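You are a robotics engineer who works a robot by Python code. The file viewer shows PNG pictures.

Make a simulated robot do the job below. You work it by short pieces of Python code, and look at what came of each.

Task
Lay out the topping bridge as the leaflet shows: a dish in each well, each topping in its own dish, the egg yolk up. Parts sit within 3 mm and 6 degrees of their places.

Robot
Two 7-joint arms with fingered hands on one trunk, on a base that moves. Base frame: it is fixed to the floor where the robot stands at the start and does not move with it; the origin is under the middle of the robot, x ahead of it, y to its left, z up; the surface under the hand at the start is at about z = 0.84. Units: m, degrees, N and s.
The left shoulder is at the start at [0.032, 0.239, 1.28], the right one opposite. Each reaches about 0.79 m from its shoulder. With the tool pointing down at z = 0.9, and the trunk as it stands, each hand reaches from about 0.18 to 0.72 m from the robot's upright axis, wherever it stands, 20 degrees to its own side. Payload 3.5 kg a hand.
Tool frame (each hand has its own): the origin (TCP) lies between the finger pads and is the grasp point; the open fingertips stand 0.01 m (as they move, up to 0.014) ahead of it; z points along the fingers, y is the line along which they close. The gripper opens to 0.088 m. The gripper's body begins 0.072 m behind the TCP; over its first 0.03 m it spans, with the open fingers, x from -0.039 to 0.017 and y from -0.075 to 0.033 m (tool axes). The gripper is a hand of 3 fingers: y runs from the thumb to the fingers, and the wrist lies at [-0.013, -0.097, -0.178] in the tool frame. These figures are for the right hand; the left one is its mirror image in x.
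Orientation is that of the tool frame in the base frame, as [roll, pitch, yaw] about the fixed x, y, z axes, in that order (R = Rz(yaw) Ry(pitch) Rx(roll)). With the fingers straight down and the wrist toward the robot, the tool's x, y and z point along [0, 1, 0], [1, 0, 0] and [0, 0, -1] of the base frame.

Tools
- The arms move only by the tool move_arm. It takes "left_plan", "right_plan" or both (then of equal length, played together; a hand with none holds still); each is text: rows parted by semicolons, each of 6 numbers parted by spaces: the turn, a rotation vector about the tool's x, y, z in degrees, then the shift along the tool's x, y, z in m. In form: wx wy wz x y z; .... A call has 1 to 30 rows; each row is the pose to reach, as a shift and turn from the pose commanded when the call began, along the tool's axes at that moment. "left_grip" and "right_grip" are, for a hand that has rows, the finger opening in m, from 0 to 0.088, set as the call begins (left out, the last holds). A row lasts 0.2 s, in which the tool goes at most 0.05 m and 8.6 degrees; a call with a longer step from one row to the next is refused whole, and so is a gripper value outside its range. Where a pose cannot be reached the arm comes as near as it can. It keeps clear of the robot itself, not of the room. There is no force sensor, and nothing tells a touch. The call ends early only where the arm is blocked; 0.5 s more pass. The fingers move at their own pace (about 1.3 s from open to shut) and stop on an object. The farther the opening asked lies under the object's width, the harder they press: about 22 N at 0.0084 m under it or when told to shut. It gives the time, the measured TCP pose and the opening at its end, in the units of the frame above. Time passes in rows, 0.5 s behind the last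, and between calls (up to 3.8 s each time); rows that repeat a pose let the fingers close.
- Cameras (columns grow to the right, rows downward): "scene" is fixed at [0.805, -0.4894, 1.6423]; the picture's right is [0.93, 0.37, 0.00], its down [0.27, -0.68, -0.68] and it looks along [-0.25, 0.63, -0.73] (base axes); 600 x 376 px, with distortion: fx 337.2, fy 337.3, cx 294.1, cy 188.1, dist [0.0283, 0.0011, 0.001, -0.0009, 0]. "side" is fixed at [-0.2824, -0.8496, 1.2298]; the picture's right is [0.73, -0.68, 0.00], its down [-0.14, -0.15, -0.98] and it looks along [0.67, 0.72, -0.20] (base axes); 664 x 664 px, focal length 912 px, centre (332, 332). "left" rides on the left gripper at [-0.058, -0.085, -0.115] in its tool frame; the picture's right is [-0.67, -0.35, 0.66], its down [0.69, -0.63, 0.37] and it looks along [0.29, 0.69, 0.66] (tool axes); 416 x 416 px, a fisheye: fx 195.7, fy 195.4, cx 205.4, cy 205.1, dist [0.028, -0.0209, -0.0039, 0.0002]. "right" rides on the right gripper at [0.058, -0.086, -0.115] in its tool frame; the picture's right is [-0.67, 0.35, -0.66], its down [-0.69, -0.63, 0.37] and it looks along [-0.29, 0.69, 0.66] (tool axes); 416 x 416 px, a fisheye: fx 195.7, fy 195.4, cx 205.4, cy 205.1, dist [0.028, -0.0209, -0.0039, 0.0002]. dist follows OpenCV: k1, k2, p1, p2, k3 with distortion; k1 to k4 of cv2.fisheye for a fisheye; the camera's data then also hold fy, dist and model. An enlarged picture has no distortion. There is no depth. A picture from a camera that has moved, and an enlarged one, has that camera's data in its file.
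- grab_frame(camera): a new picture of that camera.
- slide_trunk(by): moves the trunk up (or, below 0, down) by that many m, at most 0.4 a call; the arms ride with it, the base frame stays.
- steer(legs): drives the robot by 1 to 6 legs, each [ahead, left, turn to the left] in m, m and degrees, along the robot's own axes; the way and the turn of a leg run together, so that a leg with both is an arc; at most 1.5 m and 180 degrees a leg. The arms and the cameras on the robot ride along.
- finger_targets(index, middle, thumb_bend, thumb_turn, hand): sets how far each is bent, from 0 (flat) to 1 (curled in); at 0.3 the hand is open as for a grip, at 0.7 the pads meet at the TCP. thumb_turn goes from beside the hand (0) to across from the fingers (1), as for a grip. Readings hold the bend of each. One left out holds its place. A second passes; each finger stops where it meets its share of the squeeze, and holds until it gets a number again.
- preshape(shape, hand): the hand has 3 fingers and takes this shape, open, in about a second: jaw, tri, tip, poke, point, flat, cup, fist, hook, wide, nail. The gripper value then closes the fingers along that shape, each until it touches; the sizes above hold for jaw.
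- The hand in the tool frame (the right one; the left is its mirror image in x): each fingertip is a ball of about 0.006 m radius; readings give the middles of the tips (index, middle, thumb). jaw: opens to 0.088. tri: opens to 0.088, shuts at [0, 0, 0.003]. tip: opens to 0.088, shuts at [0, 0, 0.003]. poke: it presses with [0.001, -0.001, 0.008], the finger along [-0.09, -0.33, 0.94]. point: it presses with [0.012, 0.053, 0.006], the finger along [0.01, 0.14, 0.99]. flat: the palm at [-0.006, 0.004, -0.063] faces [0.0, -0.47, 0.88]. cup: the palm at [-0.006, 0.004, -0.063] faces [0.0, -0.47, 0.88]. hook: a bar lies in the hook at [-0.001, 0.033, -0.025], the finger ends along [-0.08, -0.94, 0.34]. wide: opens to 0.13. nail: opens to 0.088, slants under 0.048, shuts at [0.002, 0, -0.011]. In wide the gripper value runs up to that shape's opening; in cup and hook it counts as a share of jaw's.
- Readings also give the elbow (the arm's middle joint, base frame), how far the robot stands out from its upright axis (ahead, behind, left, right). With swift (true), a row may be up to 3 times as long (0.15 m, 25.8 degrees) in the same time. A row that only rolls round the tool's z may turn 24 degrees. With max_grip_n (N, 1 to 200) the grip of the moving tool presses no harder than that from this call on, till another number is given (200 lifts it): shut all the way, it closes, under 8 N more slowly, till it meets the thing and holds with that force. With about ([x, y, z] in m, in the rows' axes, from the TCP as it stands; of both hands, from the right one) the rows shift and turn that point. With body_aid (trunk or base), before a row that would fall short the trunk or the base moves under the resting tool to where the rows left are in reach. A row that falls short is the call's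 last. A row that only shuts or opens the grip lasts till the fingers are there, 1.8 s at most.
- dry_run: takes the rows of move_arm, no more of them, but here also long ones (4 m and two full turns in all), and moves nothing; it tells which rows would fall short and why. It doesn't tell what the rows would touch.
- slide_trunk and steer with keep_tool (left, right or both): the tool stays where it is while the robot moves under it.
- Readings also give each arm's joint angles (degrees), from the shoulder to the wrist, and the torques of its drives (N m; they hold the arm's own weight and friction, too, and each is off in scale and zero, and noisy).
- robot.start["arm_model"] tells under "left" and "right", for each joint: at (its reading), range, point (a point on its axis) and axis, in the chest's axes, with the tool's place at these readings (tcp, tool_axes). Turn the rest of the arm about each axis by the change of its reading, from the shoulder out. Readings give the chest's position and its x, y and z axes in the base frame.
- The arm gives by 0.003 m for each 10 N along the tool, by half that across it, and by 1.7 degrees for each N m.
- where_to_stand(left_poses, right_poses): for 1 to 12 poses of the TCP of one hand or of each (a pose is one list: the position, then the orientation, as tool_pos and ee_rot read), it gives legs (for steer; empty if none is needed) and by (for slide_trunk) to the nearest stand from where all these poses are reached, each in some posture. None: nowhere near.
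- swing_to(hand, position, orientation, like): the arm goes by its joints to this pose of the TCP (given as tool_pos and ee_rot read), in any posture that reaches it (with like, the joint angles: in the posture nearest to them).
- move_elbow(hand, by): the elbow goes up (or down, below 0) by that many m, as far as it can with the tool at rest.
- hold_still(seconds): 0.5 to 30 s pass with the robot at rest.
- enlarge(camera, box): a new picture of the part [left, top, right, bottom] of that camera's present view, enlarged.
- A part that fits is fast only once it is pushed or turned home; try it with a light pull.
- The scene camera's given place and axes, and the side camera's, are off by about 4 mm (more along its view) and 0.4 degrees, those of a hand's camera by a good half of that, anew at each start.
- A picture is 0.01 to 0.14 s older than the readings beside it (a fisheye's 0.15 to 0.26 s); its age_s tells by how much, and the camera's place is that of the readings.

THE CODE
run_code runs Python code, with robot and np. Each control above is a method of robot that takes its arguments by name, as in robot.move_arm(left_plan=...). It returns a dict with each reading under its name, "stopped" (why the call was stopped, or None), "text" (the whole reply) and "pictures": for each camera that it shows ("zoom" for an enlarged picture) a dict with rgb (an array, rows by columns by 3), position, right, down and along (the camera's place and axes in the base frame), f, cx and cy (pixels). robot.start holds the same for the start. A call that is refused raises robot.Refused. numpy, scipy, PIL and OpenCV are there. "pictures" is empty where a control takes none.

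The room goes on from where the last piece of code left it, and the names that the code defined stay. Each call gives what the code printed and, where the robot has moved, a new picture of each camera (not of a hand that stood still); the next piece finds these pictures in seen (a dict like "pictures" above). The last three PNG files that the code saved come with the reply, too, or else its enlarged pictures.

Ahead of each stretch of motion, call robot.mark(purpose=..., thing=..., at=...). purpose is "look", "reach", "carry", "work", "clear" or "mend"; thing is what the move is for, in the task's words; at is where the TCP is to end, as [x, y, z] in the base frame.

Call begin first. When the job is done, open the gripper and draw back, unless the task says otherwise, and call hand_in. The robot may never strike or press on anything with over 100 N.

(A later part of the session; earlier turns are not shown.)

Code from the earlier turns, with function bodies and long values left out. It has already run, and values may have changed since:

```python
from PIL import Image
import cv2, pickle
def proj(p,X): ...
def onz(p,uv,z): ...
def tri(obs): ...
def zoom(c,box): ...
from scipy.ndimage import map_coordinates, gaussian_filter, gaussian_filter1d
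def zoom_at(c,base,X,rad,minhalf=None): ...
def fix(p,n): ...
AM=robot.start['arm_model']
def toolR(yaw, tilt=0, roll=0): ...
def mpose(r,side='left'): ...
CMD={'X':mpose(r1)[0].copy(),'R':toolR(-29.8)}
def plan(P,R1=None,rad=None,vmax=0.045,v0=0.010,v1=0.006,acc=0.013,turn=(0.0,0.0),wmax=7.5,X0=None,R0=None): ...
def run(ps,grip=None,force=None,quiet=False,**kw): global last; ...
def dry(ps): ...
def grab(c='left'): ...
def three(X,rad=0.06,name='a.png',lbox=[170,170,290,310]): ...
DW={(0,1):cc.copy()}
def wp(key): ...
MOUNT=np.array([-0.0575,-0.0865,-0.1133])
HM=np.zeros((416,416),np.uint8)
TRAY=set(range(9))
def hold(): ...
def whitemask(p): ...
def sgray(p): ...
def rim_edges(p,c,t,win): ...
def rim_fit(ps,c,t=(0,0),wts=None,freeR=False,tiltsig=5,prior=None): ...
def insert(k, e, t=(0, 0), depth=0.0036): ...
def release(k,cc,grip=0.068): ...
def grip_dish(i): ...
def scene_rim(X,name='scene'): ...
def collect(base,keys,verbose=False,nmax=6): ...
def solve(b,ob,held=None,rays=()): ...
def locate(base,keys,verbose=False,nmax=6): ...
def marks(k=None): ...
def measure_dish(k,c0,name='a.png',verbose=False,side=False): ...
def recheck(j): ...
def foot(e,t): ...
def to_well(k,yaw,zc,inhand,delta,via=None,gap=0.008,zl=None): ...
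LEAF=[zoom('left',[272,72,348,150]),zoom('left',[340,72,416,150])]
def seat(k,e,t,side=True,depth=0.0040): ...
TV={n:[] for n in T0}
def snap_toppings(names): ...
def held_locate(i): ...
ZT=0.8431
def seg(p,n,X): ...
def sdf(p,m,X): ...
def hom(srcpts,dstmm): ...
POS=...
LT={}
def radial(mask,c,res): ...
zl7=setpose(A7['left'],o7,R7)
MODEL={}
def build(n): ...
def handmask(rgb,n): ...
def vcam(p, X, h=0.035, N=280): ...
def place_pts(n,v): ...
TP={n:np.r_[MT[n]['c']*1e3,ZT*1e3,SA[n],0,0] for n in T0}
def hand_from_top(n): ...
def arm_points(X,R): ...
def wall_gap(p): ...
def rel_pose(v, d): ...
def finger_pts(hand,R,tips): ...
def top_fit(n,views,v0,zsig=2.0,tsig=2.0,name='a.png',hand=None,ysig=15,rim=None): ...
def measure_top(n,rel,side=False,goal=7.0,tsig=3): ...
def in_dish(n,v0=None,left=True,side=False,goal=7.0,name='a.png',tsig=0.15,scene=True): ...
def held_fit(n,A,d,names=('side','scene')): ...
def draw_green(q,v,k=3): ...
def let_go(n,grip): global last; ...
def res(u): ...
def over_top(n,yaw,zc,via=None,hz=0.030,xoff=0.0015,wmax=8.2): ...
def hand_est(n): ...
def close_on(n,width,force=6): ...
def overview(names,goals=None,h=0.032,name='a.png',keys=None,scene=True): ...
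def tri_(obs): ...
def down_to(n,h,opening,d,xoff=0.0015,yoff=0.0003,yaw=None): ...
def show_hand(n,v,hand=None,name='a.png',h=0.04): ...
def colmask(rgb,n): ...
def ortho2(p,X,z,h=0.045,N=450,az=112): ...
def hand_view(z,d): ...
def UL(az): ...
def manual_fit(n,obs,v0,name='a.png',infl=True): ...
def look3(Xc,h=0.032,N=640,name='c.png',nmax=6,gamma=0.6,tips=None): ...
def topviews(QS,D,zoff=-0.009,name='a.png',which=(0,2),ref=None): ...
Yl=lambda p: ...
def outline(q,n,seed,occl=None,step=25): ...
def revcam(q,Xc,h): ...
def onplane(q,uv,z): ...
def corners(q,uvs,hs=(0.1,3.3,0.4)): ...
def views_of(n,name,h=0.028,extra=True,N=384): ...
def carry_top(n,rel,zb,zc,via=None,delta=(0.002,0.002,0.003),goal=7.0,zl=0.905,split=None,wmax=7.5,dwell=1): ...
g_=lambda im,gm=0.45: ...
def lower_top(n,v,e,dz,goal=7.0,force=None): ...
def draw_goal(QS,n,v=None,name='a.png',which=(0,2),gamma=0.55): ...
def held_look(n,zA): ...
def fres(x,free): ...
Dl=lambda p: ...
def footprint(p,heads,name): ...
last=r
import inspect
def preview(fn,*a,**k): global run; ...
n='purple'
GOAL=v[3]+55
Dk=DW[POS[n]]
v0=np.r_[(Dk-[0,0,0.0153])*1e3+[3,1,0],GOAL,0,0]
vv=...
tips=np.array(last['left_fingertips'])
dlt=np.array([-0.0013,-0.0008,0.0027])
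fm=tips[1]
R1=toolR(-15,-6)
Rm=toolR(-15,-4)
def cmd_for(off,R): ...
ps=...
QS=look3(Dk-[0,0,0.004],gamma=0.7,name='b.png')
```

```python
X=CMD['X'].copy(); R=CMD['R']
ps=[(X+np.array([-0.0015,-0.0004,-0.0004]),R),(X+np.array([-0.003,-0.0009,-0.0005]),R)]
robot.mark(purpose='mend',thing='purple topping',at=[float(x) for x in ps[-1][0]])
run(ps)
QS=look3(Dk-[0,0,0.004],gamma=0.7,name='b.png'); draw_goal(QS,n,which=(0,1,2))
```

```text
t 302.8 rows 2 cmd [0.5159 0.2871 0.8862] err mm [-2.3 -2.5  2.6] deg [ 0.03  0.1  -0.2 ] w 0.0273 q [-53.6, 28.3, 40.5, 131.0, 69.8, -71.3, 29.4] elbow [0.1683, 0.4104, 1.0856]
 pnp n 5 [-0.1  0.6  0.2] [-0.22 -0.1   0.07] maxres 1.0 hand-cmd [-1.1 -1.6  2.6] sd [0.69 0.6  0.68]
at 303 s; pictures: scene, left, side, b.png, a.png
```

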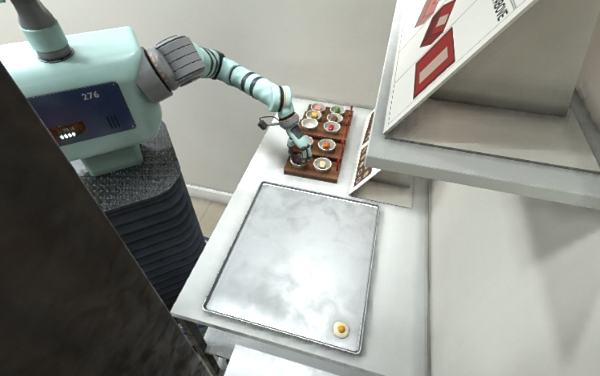

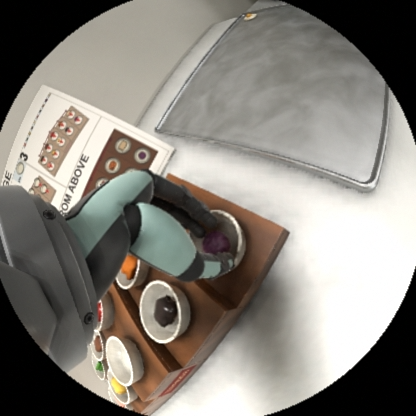

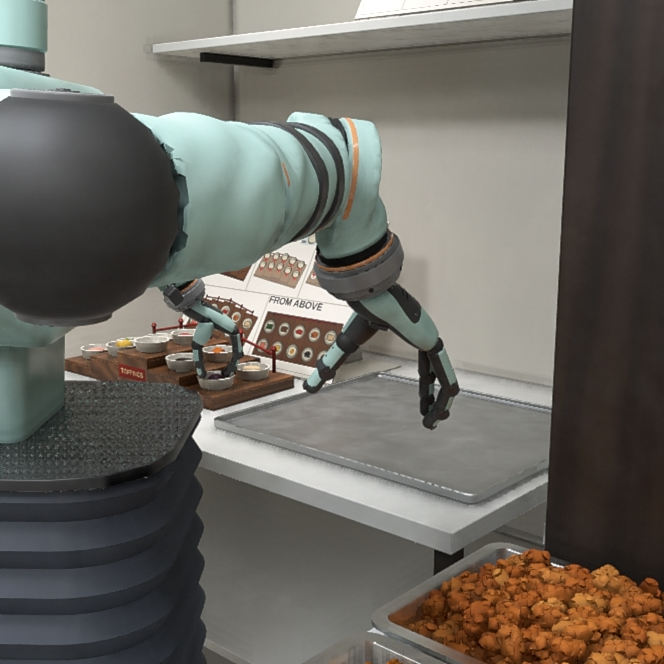

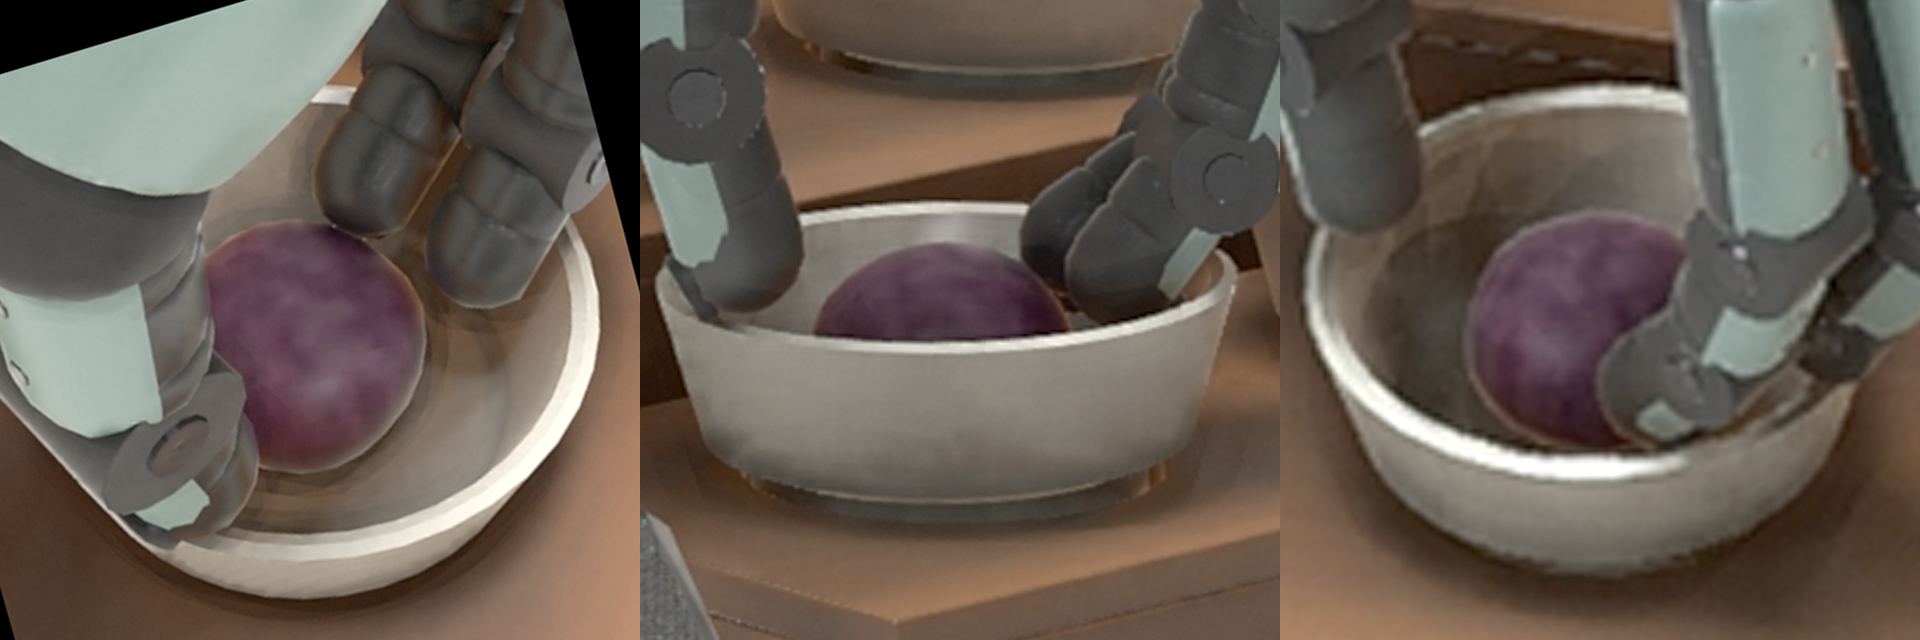

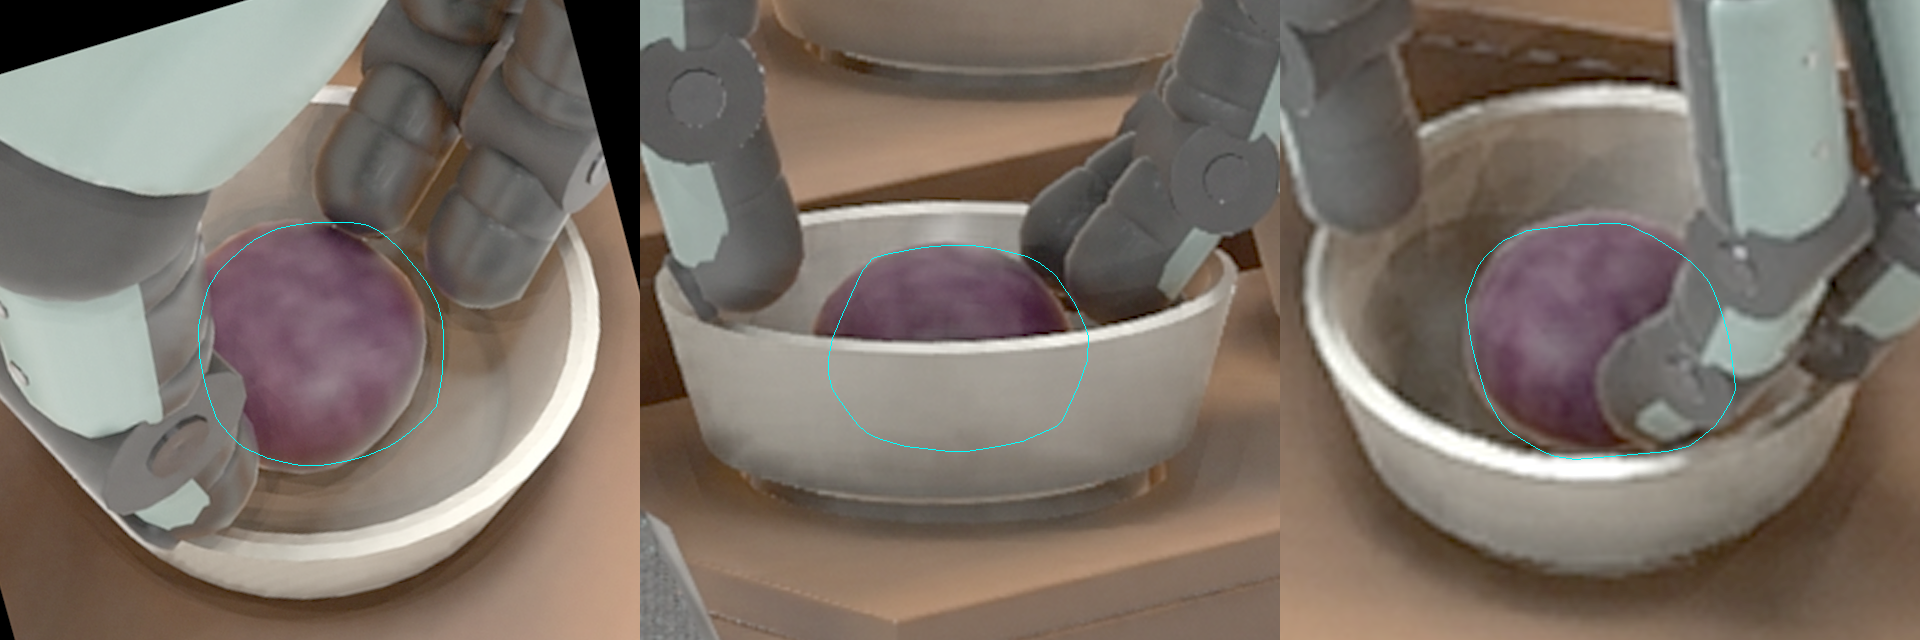

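```python
for k in MODEL: 
    M=MODEL[k]; print(k,np.round((M.max(0)-M.min(0))*1e3,1))
M=MODEL['egg']*1e3
for z0 in (0,1,2,3,4,5):
    s=M[M[:,2]>=z0]; print(z0,np.round(s.min(0),1),np.round(s.max(0),1))
Xe=np.r_[TP['egg'][:2]/1e3,ZT+0.004]
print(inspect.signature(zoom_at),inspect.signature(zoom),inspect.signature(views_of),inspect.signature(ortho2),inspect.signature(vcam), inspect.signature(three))
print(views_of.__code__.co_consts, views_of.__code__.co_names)
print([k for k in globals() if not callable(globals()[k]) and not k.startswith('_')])
```

```text
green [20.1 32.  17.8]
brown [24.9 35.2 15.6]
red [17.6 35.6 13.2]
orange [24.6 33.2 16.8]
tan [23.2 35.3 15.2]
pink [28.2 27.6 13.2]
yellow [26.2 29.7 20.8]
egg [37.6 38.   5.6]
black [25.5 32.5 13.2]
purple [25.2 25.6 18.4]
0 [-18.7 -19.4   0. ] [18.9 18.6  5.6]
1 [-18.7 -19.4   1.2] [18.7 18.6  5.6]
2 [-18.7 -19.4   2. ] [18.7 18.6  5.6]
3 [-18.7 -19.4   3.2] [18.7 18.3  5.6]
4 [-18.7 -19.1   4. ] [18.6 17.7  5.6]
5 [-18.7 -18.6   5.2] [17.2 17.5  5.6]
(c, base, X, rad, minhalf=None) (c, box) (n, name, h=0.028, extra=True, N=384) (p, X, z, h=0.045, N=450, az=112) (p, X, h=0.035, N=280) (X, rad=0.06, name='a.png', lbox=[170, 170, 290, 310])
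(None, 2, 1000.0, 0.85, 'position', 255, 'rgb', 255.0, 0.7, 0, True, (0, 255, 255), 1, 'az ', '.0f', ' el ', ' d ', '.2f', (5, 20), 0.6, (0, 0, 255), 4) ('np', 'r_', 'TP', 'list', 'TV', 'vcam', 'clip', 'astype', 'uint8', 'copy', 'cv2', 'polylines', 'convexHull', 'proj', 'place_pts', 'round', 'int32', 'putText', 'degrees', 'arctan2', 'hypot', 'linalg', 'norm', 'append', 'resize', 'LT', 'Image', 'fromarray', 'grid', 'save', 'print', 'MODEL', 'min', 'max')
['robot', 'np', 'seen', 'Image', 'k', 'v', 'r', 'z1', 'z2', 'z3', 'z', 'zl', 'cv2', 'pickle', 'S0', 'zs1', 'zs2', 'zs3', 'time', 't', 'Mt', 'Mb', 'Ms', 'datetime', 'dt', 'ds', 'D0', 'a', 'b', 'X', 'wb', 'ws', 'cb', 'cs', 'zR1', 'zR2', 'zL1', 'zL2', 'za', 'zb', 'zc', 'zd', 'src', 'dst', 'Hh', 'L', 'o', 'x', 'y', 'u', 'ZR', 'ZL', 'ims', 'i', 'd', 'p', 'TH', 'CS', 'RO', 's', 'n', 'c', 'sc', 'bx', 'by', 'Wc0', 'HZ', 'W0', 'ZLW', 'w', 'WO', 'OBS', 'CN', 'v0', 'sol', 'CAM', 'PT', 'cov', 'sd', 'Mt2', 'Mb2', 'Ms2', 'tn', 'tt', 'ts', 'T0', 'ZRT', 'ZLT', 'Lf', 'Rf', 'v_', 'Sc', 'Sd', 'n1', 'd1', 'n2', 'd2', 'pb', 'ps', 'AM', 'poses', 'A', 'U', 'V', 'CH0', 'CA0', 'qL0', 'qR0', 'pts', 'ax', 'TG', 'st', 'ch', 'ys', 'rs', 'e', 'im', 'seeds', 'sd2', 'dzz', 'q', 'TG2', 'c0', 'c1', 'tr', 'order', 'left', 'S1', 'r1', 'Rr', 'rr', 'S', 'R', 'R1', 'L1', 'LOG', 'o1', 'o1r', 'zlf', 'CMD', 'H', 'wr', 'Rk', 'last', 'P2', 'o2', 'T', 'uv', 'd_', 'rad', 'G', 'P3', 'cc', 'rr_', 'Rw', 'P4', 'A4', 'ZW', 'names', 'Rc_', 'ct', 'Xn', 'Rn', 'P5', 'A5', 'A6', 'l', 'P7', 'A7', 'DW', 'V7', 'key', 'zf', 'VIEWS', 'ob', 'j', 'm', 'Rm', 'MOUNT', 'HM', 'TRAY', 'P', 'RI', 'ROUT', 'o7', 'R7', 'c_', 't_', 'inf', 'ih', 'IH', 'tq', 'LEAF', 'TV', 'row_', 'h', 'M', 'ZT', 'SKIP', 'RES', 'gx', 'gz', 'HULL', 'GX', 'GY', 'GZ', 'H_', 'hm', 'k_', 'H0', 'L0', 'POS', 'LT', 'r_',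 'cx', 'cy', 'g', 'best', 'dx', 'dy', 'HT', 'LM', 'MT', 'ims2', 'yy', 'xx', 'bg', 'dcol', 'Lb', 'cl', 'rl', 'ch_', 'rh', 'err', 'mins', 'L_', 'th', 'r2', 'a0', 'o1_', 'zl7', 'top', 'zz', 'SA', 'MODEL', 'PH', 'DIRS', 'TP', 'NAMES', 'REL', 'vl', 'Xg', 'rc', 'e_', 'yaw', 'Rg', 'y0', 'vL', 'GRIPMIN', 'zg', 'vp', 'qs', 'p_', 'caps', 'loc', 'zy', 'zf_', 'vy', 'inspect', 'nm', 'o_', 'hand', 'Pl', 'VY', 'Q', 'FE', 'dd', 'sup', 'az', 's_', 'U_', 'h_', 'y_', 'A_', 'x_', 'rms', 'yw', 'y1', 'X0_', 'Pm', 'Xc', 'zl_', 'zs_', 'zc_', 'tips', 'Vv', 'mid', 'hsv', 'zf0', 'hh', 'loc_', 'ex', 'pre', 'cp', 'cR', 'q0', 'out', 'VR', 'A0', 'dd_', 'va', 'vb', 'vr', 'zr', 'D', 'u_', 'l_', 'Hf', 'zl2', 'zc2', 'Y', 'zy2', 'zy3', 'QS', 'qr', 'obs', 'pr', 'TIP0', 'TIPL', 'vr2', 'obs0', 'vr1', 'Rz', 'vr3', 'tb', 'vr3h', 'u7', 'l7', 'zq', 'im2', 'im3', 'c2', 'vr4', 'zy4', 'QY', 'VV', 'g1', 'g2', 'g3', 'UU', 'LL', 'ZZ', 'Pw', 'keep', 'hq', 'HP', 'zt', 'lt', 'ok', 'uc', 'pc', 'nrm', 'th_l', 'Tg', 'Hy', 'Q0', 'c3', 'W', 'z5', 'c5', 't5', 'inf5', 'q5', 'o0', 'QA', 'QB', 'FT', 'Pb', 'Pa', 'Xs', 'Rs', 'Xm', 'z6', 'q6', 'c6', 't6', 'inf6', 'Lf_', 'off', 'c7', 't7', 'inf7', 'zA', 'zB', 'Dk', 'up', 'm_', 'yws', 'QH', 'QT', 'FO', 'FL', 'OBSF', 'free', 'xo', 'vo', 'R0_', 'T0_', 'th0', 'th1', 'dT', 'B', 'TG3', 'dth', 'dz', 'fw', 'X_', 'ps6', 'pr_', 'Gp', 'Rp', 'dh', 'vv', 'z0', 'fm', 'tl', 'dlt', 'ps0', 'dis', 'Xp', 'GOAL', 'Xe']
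at 303 s; pictures: none, as the robot has not moved
```

```python
views_of('egg','a.png')
print(type(LT), LT['egg'].shape if hasattr(LT['egg'],'shape') else LT['egg'], type(TV), (list(TV.keys())[:12] if isinstance(TV,dict) else len(TV)))
print(type(LEAF), type(zl7))
```

```text
egg [ 802.997  -177.7654  843.1       8.        0.        0.    ] [-18.7 -19.4   0. ] [18.9 18.6  5.6]
<class 'dict'> (400, 400, 3) <class 'dict'> ['green', 'brown', 'red', 'orange', 'tan', 'pink', 'yellow', 'egg', 'black', 'purple']
<class 'list'> <class 'dict'>
at 303 s; pictures: a.png
```

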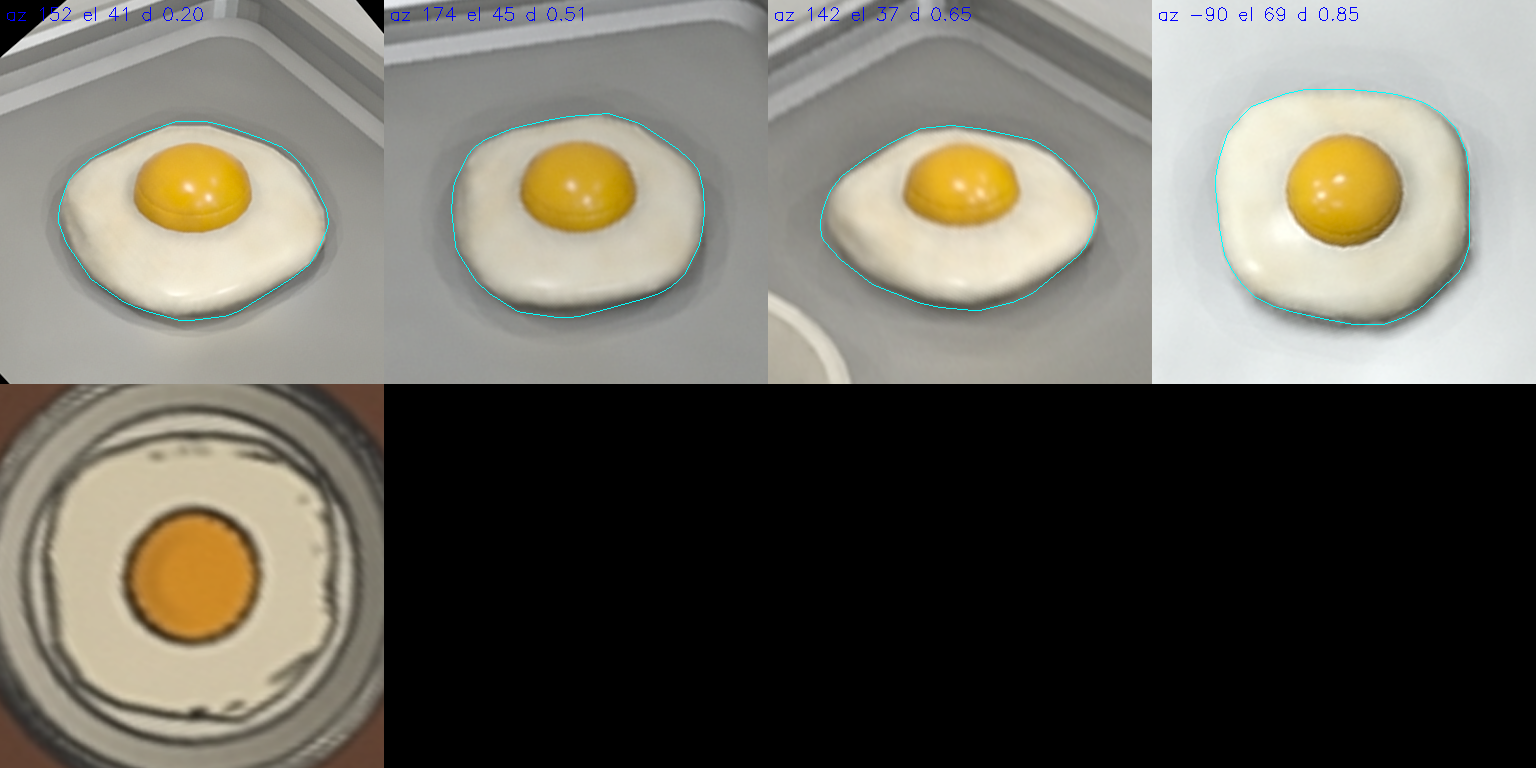

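```python
print(TRAY if not isinstance(TRAY,dict) else {k:TRAY[k] for k in TRAY})
print(len(TV['egg']), [ (type(p), p['position'] if isinstance(p,dict) else None) for p in TV['egg']])
zs=zoom_at('scene',seen['scene'],Xe,0.06); print(type(zs), list(zs.keys()) if isinstance(zs,dict) else '')
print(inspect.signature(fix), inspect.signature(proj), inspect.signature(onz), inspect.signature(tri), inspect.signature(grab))
ims=[]
zsf=fix(zs,'scene') if 'name' in str(inspect.signature(fix)) or len(inspect.signature(fix).parameters)>1 else fix(zs)
for p in (TV['egg'][0],TV['egg'][1],zsf):
    o=ortho2(p,Xe,ZT,h=0.07,N=560,az=90)
    ims.append(o if isinstance(o,np.ndarray) else o[0] if isinstance(o,tuple) else o['rgb'])
Image.fromarray(np.hstack(ims)).save('a.png')
```

```text
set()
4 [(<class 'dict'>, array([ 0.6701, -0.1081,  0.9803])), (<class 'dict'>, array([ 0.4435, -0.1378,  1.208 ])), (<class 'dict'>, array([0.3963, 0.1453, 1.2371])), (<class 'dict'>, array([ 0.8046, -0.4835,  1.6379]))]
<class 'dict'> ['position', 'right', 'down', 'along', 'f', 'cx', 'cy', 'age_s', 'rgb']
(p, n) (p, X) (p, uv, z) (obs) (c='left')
at 303 s; pictures: a.png
```

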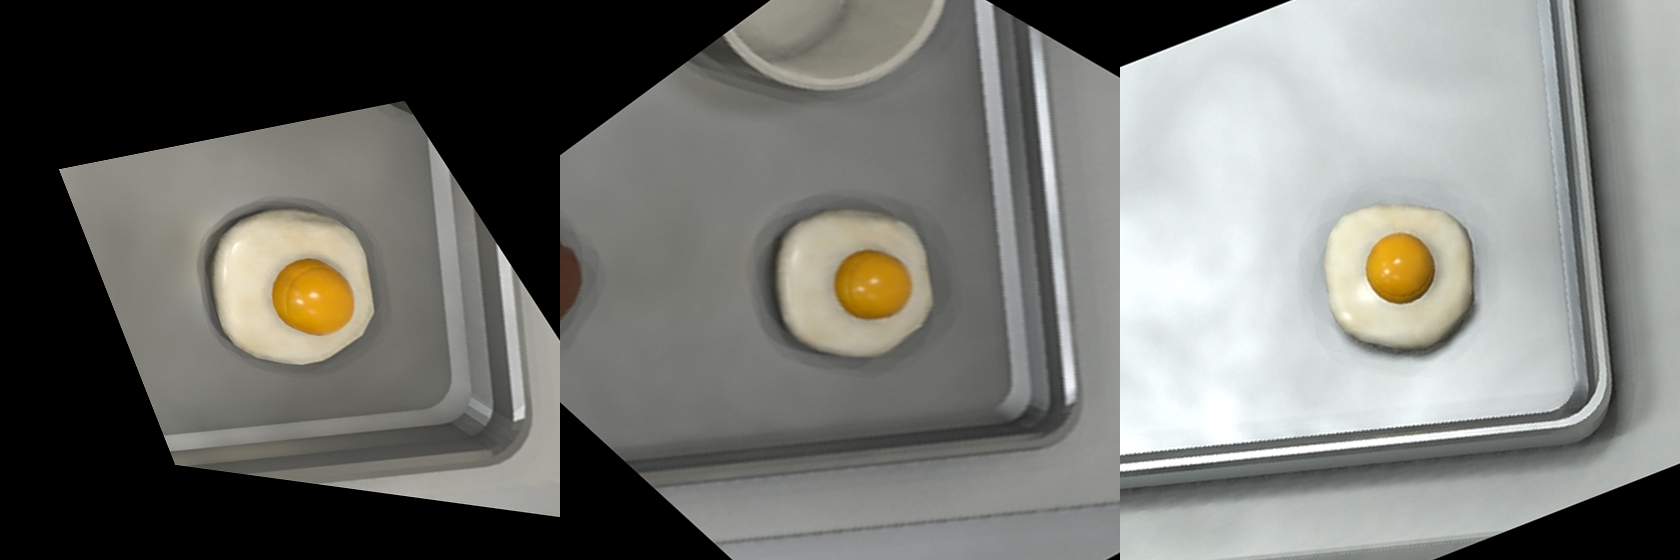

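```python
from scipy.ndimage import map_coordinates as mc, gaussian_filter as gf
ze=zoom_at('scene',seen['scene'],Xe,0.03); ze=fix(ze,'scene')
Oe=ortho2(ze,Xe,ZT+0.003,h=0.028,N=560,az=90)
Oe=Oe if isinstance(Oe,np.ndarray) else Oe[0]
Le=cv2.resize(LT['egg'],(560,560),interpolation=cv2.INTER_CUBIC)
# yellow-ness edge for the real egg
lab=cv2.cvtColor(Oe,cv2.COLOR_RGB2LAB).astype(float)
bch=gf(lab[...,2],1.5); Lch=gf(lab[...,0],1.5)
ang=np.radians(np.arange(0,360,2.))
def radial_(img,c,rs): return np.array([mc(img,[c[1]-rs*np.sin(a),c[0]+rs*np.cos(a)],order=1) for a in ang])
rs=np.arange(150,235,0.5)
Pb_=radial_(bch,(280,280),rs); gb=np.gradient(gaussian_filter1d(Pb_,4,axis=1),axis=1)
re_=rs[np.argmin(gb,1)]
gl=gf(cv2.cvtColor(Le,cv2.COLOR_RGB2GRAY).astype(float),2)
yl=(Le[...,0].astype(int)-Le[...,2]>100); yy_,xx_=np.nonzero(yl); cl_=(xx_.mean(),yy_.mean()); print('leaf yolk centre',cl_, np.sqrt(yl.sum()/np.pi))
rs2=np.arange(170,250,0.5); Pl_=radial_(gl,cl_,rs2)
# first dark minimum
rl_=[]
for pr_ in Pl_:
    b0=pr_[:10].max(); i=np.argmax(pr_<b0-45) if (pr_<b0-45).any() else len(pr_)-1
    rl_.append(rs2[i])
rl_=np.array(rl_)
A_=Oe.copy(); B_=Le.copy()
for a,r1_,r2_ in zip(ang,re_,rl_):
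    cv2.circle(A_,(int(280+r1_*np.cos(a)),int(280-r1_*np.sin(a))),1,(255,0,255),-1)
    cv2.circle(B_,(int(cl_[0]+r2_*np.cos(a)),int(cl_[1]-r2_*np.sin(a))),1,(255,0,255),-1)
Image.fromarray(np.hstack([A_,B_])).save('a.png')
def harm(r):
    F=np.fft.rfft(r/r.mean()); F[:2]=0; F[9:]=0; return F
F1,F2=harm(re_),harm(rl_)
for k in range(2,8): print(k, round(abs(F1[k])/90,3), round(abs(F2[k])/90,3), round(float(np.degrees(-np.angle(F1[k]/F2[k]))/k),1))
ths=np.arange(-180,180,0.5); cc_=[np.real((F1*np.conj(F2*np.exp(-1j*np.arange(len(F2))*np.radians(t)))).sum()) for t in ths]
cc_=np.array(cc_)/np.sqrt((abs(F1)**2).sum()*(abs(F2)**2).sum())
for i in range(1,len(ths)-1):
    if cc_[i]>cc_[i-1] and cc_[i]>cc_[i+1]: print(ths[i],round(cc_[i],3))
```

```text
leaf yolk centre (np.float64(282.5852362121019), np.float64(281.12412297486924)) 86.5199028743341
2 0.019 0.017 -19.4
3 0.019 0.016 12.0
4 0.039 0.031 -1.9
5 0.009 0.009 -8.2
6 0.011 0.017 3.4
7 0.006 0.019 0.1
-96.0 0.459
-0.5 0.852
93.5 0.225
177.0 0.514
at 303 s; pictures: a.png
```

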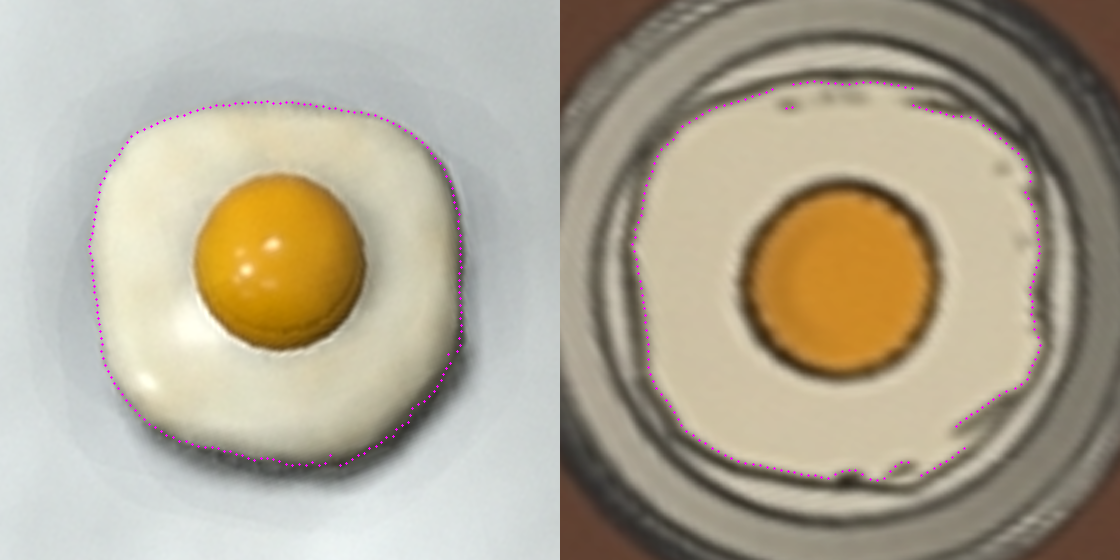

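```python
n='egg'
o=preview(over_top,'egg',6,0.92,xoff=-0.002)
Xh,Rh=o[0][-1]
Xg_=DW[(2,0)]+[0,0,0.01]
ps2=plan([Xh+[0,0,0.03],np.array([0.60,0.2,0.965]),Xg_+[0,0,0.04],Xg_],R1=toolR(-77),X0=Xh,R0=Rh)
print(len(ps2))
allp=[o[0][-1]]
print(dry(o[0][::2]+[o[0][-1]]+ps2[1::2]+[ps2[-1]]))
```

```text
17 every row is in reach
[0.5159 0.287  0.9016] -15.0
[0.5262 0.2704 0.9174] -14.5
[0.5465 0.2376 0.92  ] -13.5
[0.569  0.2011 0.92  ] -12.1
[0.5915 0.1647 0.92  ] -10.5
[0.614  0.1283 0.92  ] -8.7
[0.6365 0.0919 0.92  ] -6.7
[0.659  0.0555 0.92  ] -4.7
[0.6815 0.019  0.92  ] -2.8
[ 0.7041 -0.0174  0.92  ] -0.8
[ 0.7266 -0.0538  0.92  ] 1.0
[ 0.7491 -0.0902  0.92  ] 2.7
[ 0.7713 -0.1262  0.9198] 4.2
[ 0.7895 -0.1557  0.9165] 5.2
[ 0.8012 -0.1745  0.9054] 5.7
[ 0.802  -0.1759  0.8897] 6.0
[ 0.802  -0.1759  0.8831] 6.0
20
every row is in reach
at 303 s; pictures: scene, side
```

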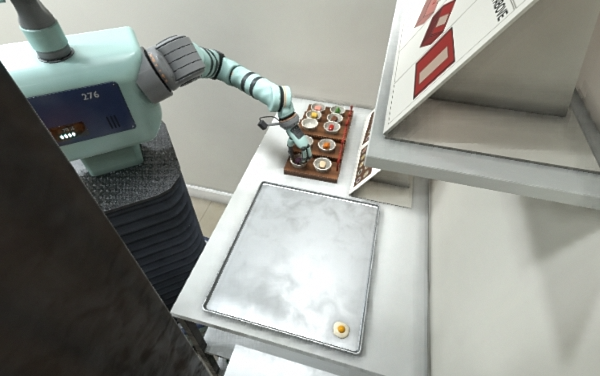

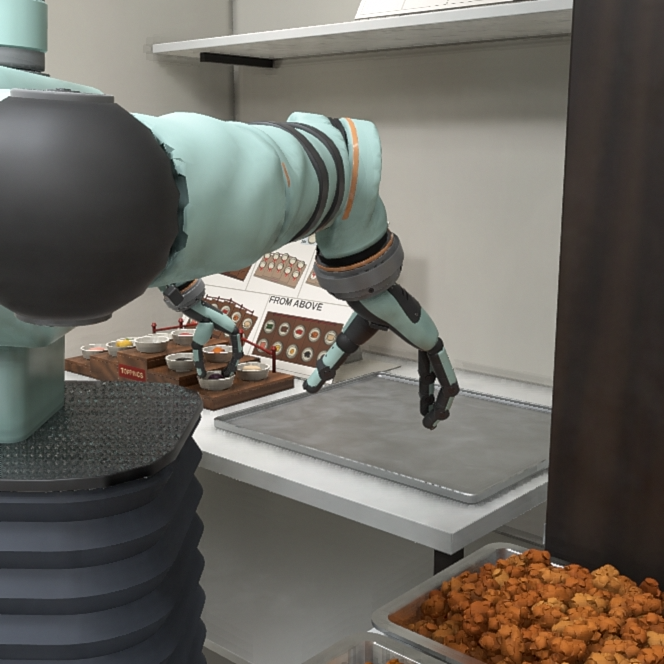

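```python
over_top('egg',6,0.92,xoff=-0.002)
d=hand_est('egg')
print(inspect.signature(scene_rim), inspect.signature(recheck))
overview(['purple','tan'],name='b.png')
```

```text
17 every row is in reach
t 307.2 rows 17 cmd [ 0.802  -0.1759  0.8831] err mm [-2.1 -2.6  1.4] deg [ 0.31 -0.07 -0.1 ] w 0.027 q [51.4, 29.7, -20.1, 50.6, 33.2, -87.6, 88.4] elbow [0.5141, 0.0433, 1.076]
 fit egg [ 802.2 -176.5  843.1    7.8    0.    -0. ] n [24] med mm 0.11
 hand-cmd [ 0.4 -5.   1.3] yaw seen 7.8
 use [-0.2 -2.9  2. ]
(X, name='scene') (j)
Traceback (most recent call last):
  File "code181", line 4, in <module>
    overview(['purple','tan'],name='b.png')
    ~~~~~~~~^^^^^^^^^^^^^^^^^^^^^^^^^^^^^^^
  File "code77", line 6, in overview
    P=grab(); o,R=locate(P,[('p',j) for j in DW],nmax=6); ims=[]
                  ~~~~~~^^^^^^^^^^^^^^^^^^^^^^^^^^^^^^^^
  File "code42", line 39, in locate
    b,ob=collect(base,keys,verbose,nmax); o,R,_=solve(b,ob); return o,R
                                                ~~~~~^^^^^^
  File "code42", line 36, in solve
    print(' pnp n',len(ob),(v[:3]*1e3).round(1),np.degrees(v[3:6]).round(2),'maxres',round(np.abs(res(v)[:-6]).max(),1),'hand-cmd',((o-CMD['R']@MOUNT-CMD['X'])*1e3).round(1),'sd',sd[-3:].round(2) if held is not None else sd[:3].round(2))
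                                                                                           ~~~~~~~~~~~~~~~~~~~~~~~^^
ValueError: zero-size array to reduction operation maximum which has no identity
at 307 s; pictures: scene, left, side, c.png
```

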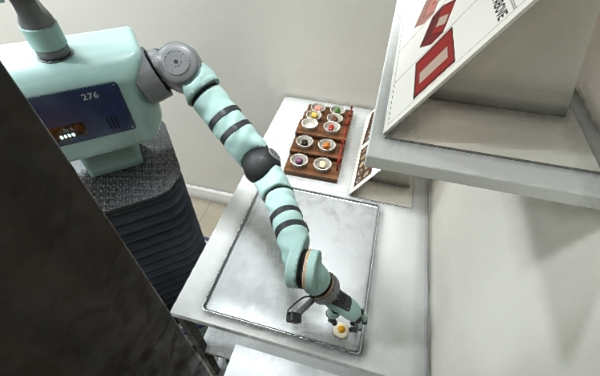

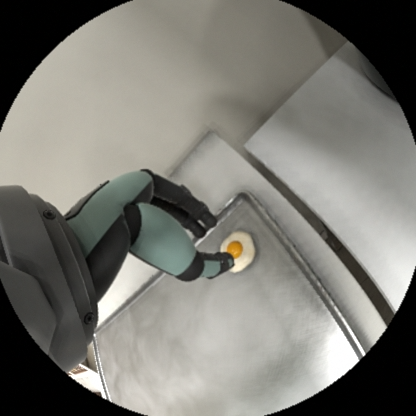

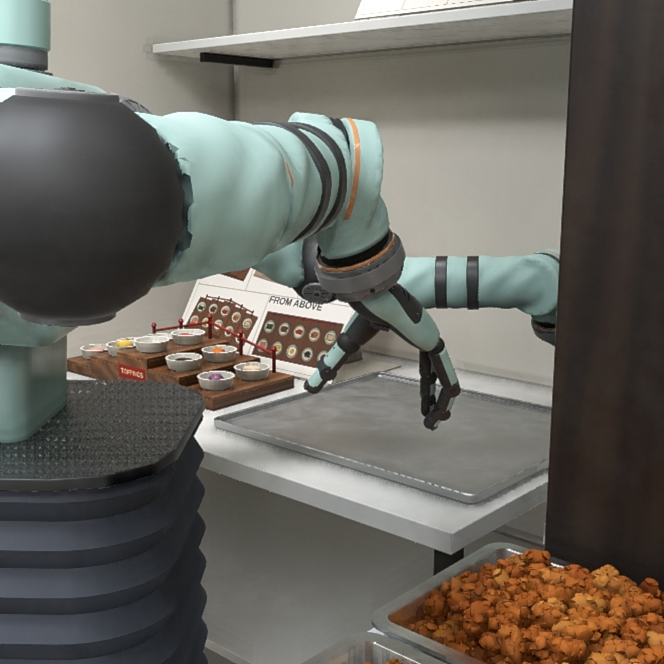

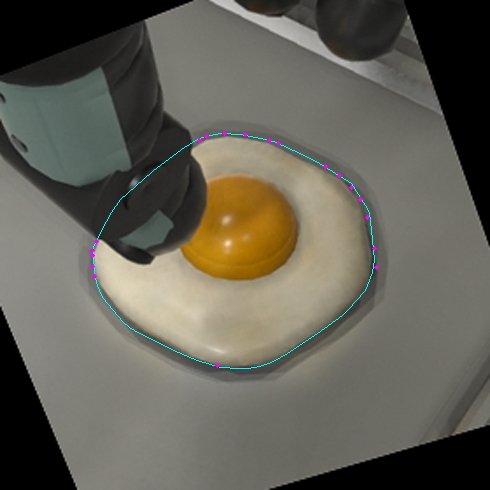

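```python
def fixed_look(n_,name='b.png',h=0.034,N=480,v=None):
    Dk_=DW[POS[n_]]; Xc_=Dk_-[0,0,0.004]; out=[]; qs=[]
    for c in ('side','scene'):
        z=fix(zoom_at(c,seen[c],Xc_,h*1.3),c); q=vcam(z,Xc_,h,N); qs.append(q)
        im=(255*(q['rgb']/255.)**0.75).astype(np.uint8).copy()
        th=np.radians(np.arange(0,360,10))
        for u_ in proj(q,Dk_+0.0264*np.c_[np.cos(th),np.sin(th),0*th]): cv2.circle(im,tuple(int(round(x)) for x in u_),1,(255,0,255),-1)
        vv_=np.r_[(Dk_-[0,0,0.0153])*1e3,7,0,0] if v is None else v
        cv2.polylines(im,[cv2.convexHull(proj(q,place_pts(n_,vv_)).round().astype(np.int32))],True,(0,255,255),1)
        out.append(im)
    return np.hstack(out),qs
i1,q1_=fixed_look('purple'); i2,q2_=fixed_look('tan')
Image.fromarray(np.vstack([i1,i2])).save('b.png')
print([ (j['range']) for j in AM['left']['joints']] if 'joints' in AM.get('left',{}) else AM.keys())
print(dry([(CMD['X']-[0,0,0.035],CMD['R'])]))
```

```text
dict_keys(['left', 'right'])
every row is in reach
at 307 s; pictures: scene, side, b.png
```

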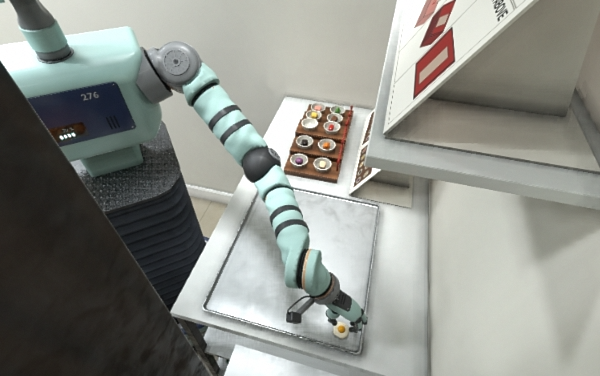

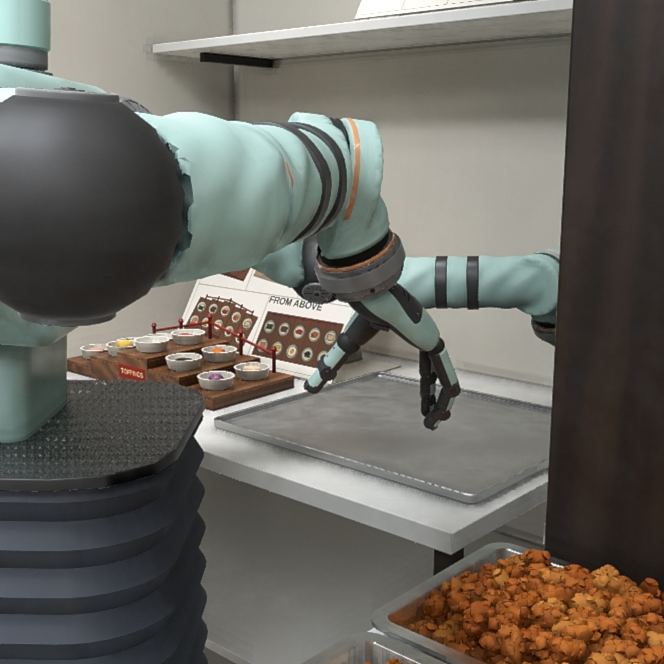

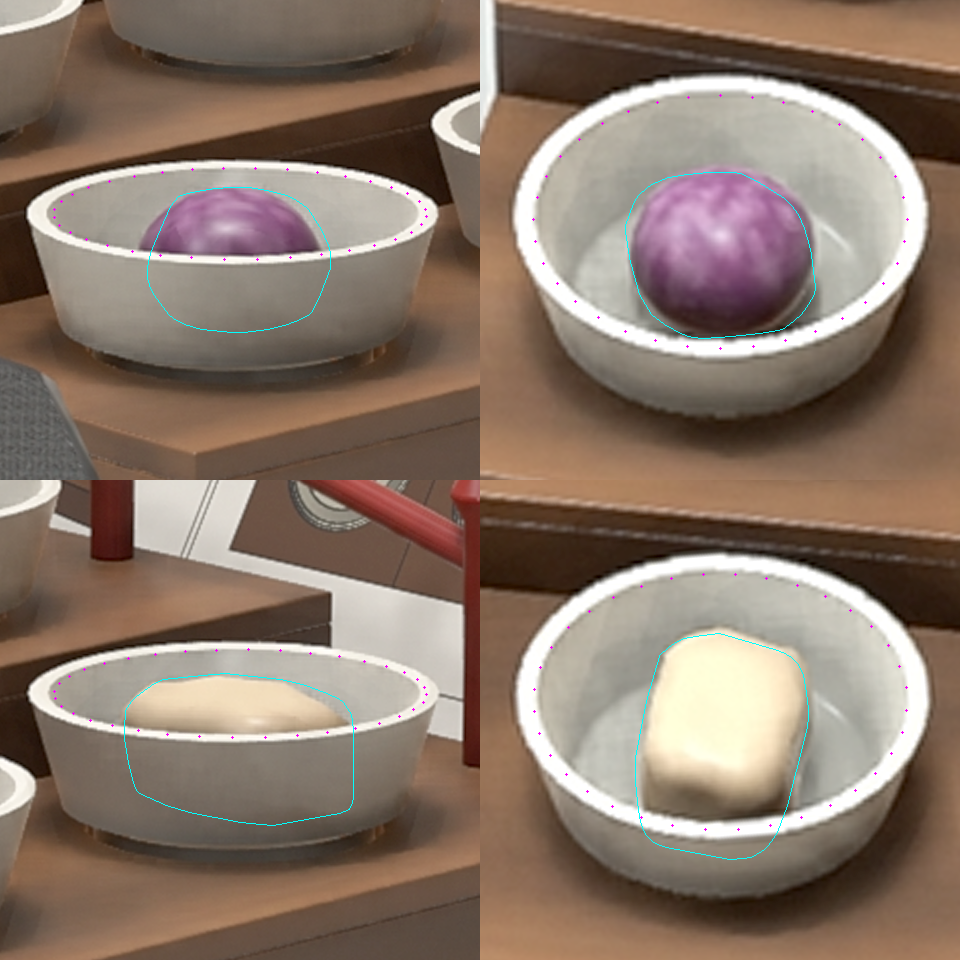

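```python
robot.mark(purpose='reach',thing='egg',at=[0.803,-0.177,0.853])
r=robot.preshape(shape='nail',hand='left'); last=r
print(r['left_shape'],r['left_width'],r['left_fingertips'],r['left_bend'])
X=CMD['X'].copy(); R=CMD['R']
Xt=np.r_[TP['egg'][:2]/1e3,ZT+0.022]+R[:,0]*0.002-np.array([0,-0.0035,0.0015])
print(X,Xt)
ps=[(X+(Xt-X)*f,R) for f in (0.3,0.7,1.0)]
run(ps,grip=0.047)
print(last['left_fingertips'],last['left_bend'],last['left_shape'])
Q=three(Xe+[0,0,0.008],0.045,lbox=(175,185,285,295),name='b.png')
```

```text
nail 0.0814 [[-0.0006, 0.0486, 0.0016], [0.008, -0.0021, -0.0375], [0.0001, -0.0491, 0.0021]] [0.31, 0.91, 0.34, 0.97]
[ 0.802  -0.1759  0.8831] [ 0.8028 -0.1723  0.8636]
t 310.1 rows 3 cmd [ 0.8028 -0.1723  0.8636] err mm [-2.  -2.3  0.1] deg [ 0.3   0.03 -0.1 ] w 0.051 q [50.6, 29.2, -21.0, 48.4, 31.6, -83.9, 88.0] elbow [0.5104, 0.0427, 1.0721]
[[0.0003, 0.0307, -0.0078], [0.0088, -0.0036, -0.042], [0.0002, -0.0295, -0.0099]] [0.54, 0.95, 0.38, 1.0] nail
at 310 s; pictures: scene, left, side, b.png
```

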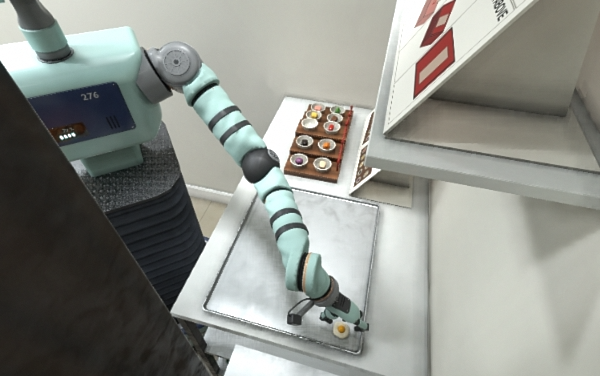

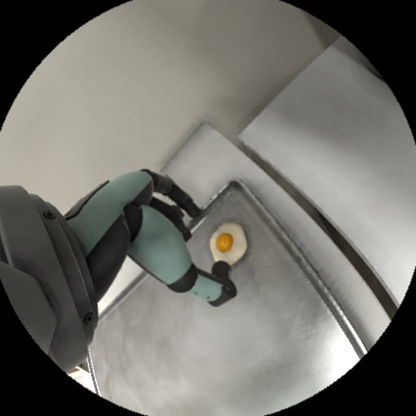

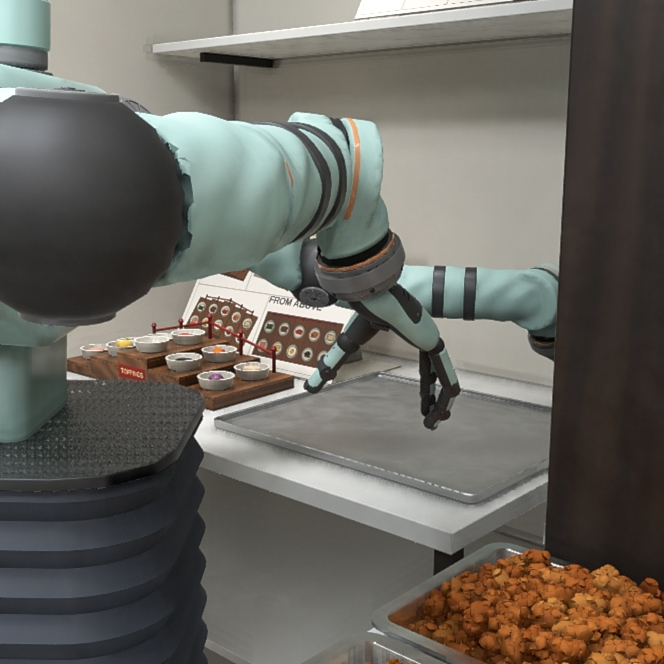

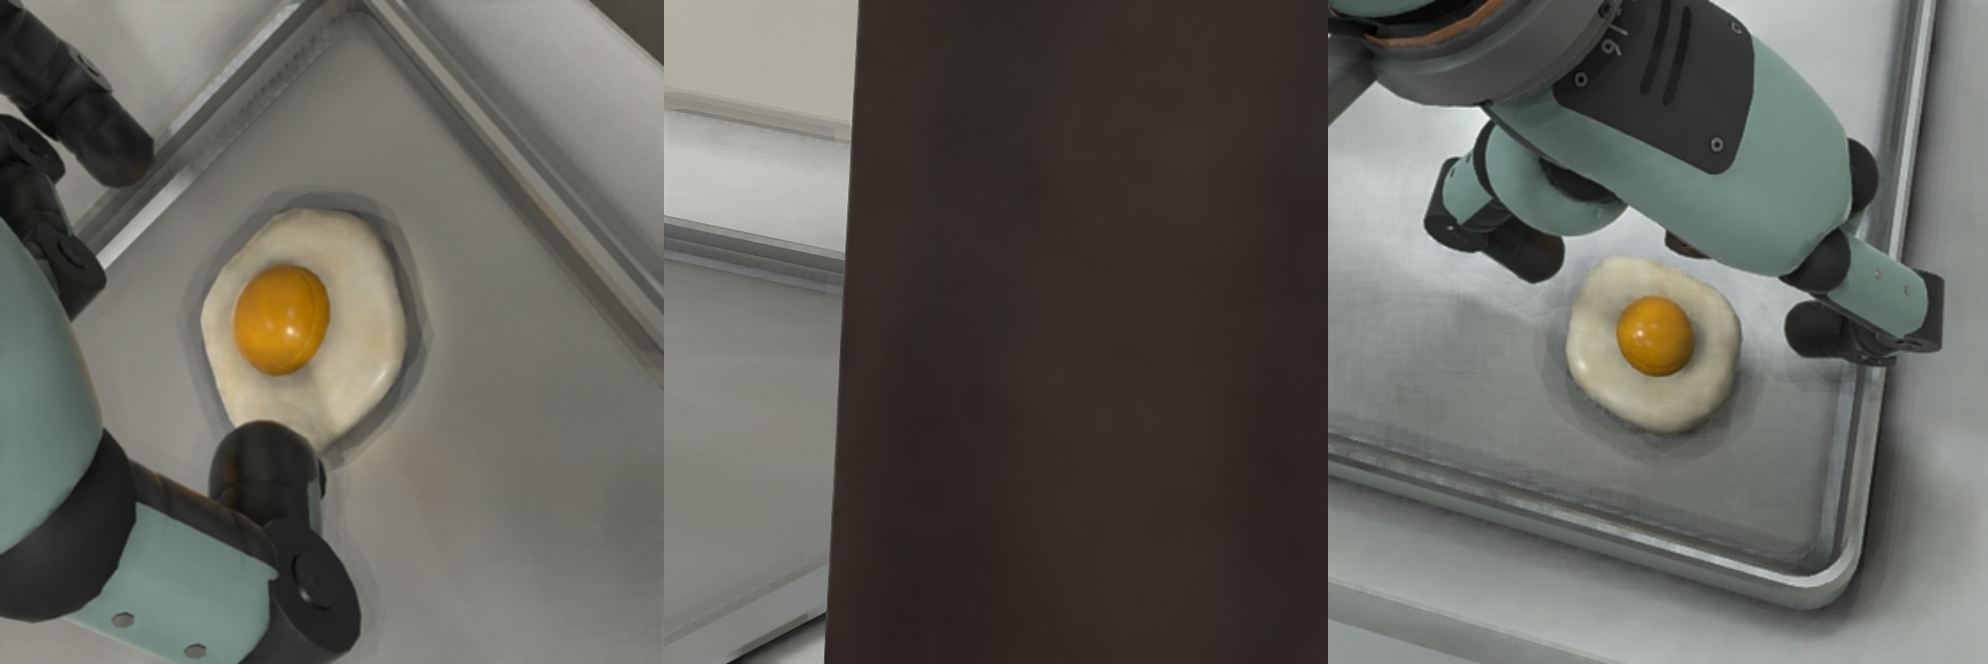

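```python
print(type(Q), list(Q.keys()) if isinstance(Q,dict) else len(Q))
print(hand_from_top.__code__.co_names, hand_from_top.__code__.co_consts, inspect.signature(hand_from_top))
print(mpose(last), MOUNT, HM)
Xm_,Rm_=mpose(last)
tips=np.array(last['left_fingertips'])
for c in Q:
    q=Q[c]; print(c,q['rgb'].shape, np.round(proj(q,Xm_+tips[[0,2]]@Rm_.T),1), np.round(proj(q,np.array([np.r_[TP['egg'][:2]/1e3,ZT+0.007]])),1))
```

```text
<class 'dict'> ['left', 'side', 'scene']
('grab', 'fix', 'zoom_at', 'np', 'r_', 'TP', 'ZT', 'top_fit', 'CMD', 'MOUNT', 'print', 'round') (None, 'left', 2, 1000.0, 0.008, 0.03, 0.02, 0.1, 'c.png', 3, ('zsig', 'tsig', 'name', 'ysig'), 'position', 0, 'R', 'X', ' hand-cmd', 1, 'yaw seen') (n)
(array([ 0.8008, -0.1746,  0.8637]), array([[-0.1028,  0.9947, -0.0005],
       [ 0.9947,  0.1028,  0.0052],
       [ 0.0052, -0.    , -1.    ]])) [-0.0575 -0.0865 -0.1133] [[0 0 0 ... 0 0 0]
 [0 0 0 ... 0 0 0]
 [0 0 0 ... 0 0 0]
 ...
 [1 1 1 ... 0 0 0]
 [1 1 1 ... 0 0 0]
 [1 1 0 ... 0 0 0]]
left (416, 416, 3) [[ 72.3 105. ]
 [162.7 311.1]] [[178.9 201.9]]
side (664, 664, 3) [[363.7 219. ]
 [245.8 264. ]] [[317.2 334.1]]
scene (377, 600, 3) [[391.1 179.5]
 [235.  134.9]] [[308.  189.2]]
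at 310 s; pictures: none, as the robot has not moved
```

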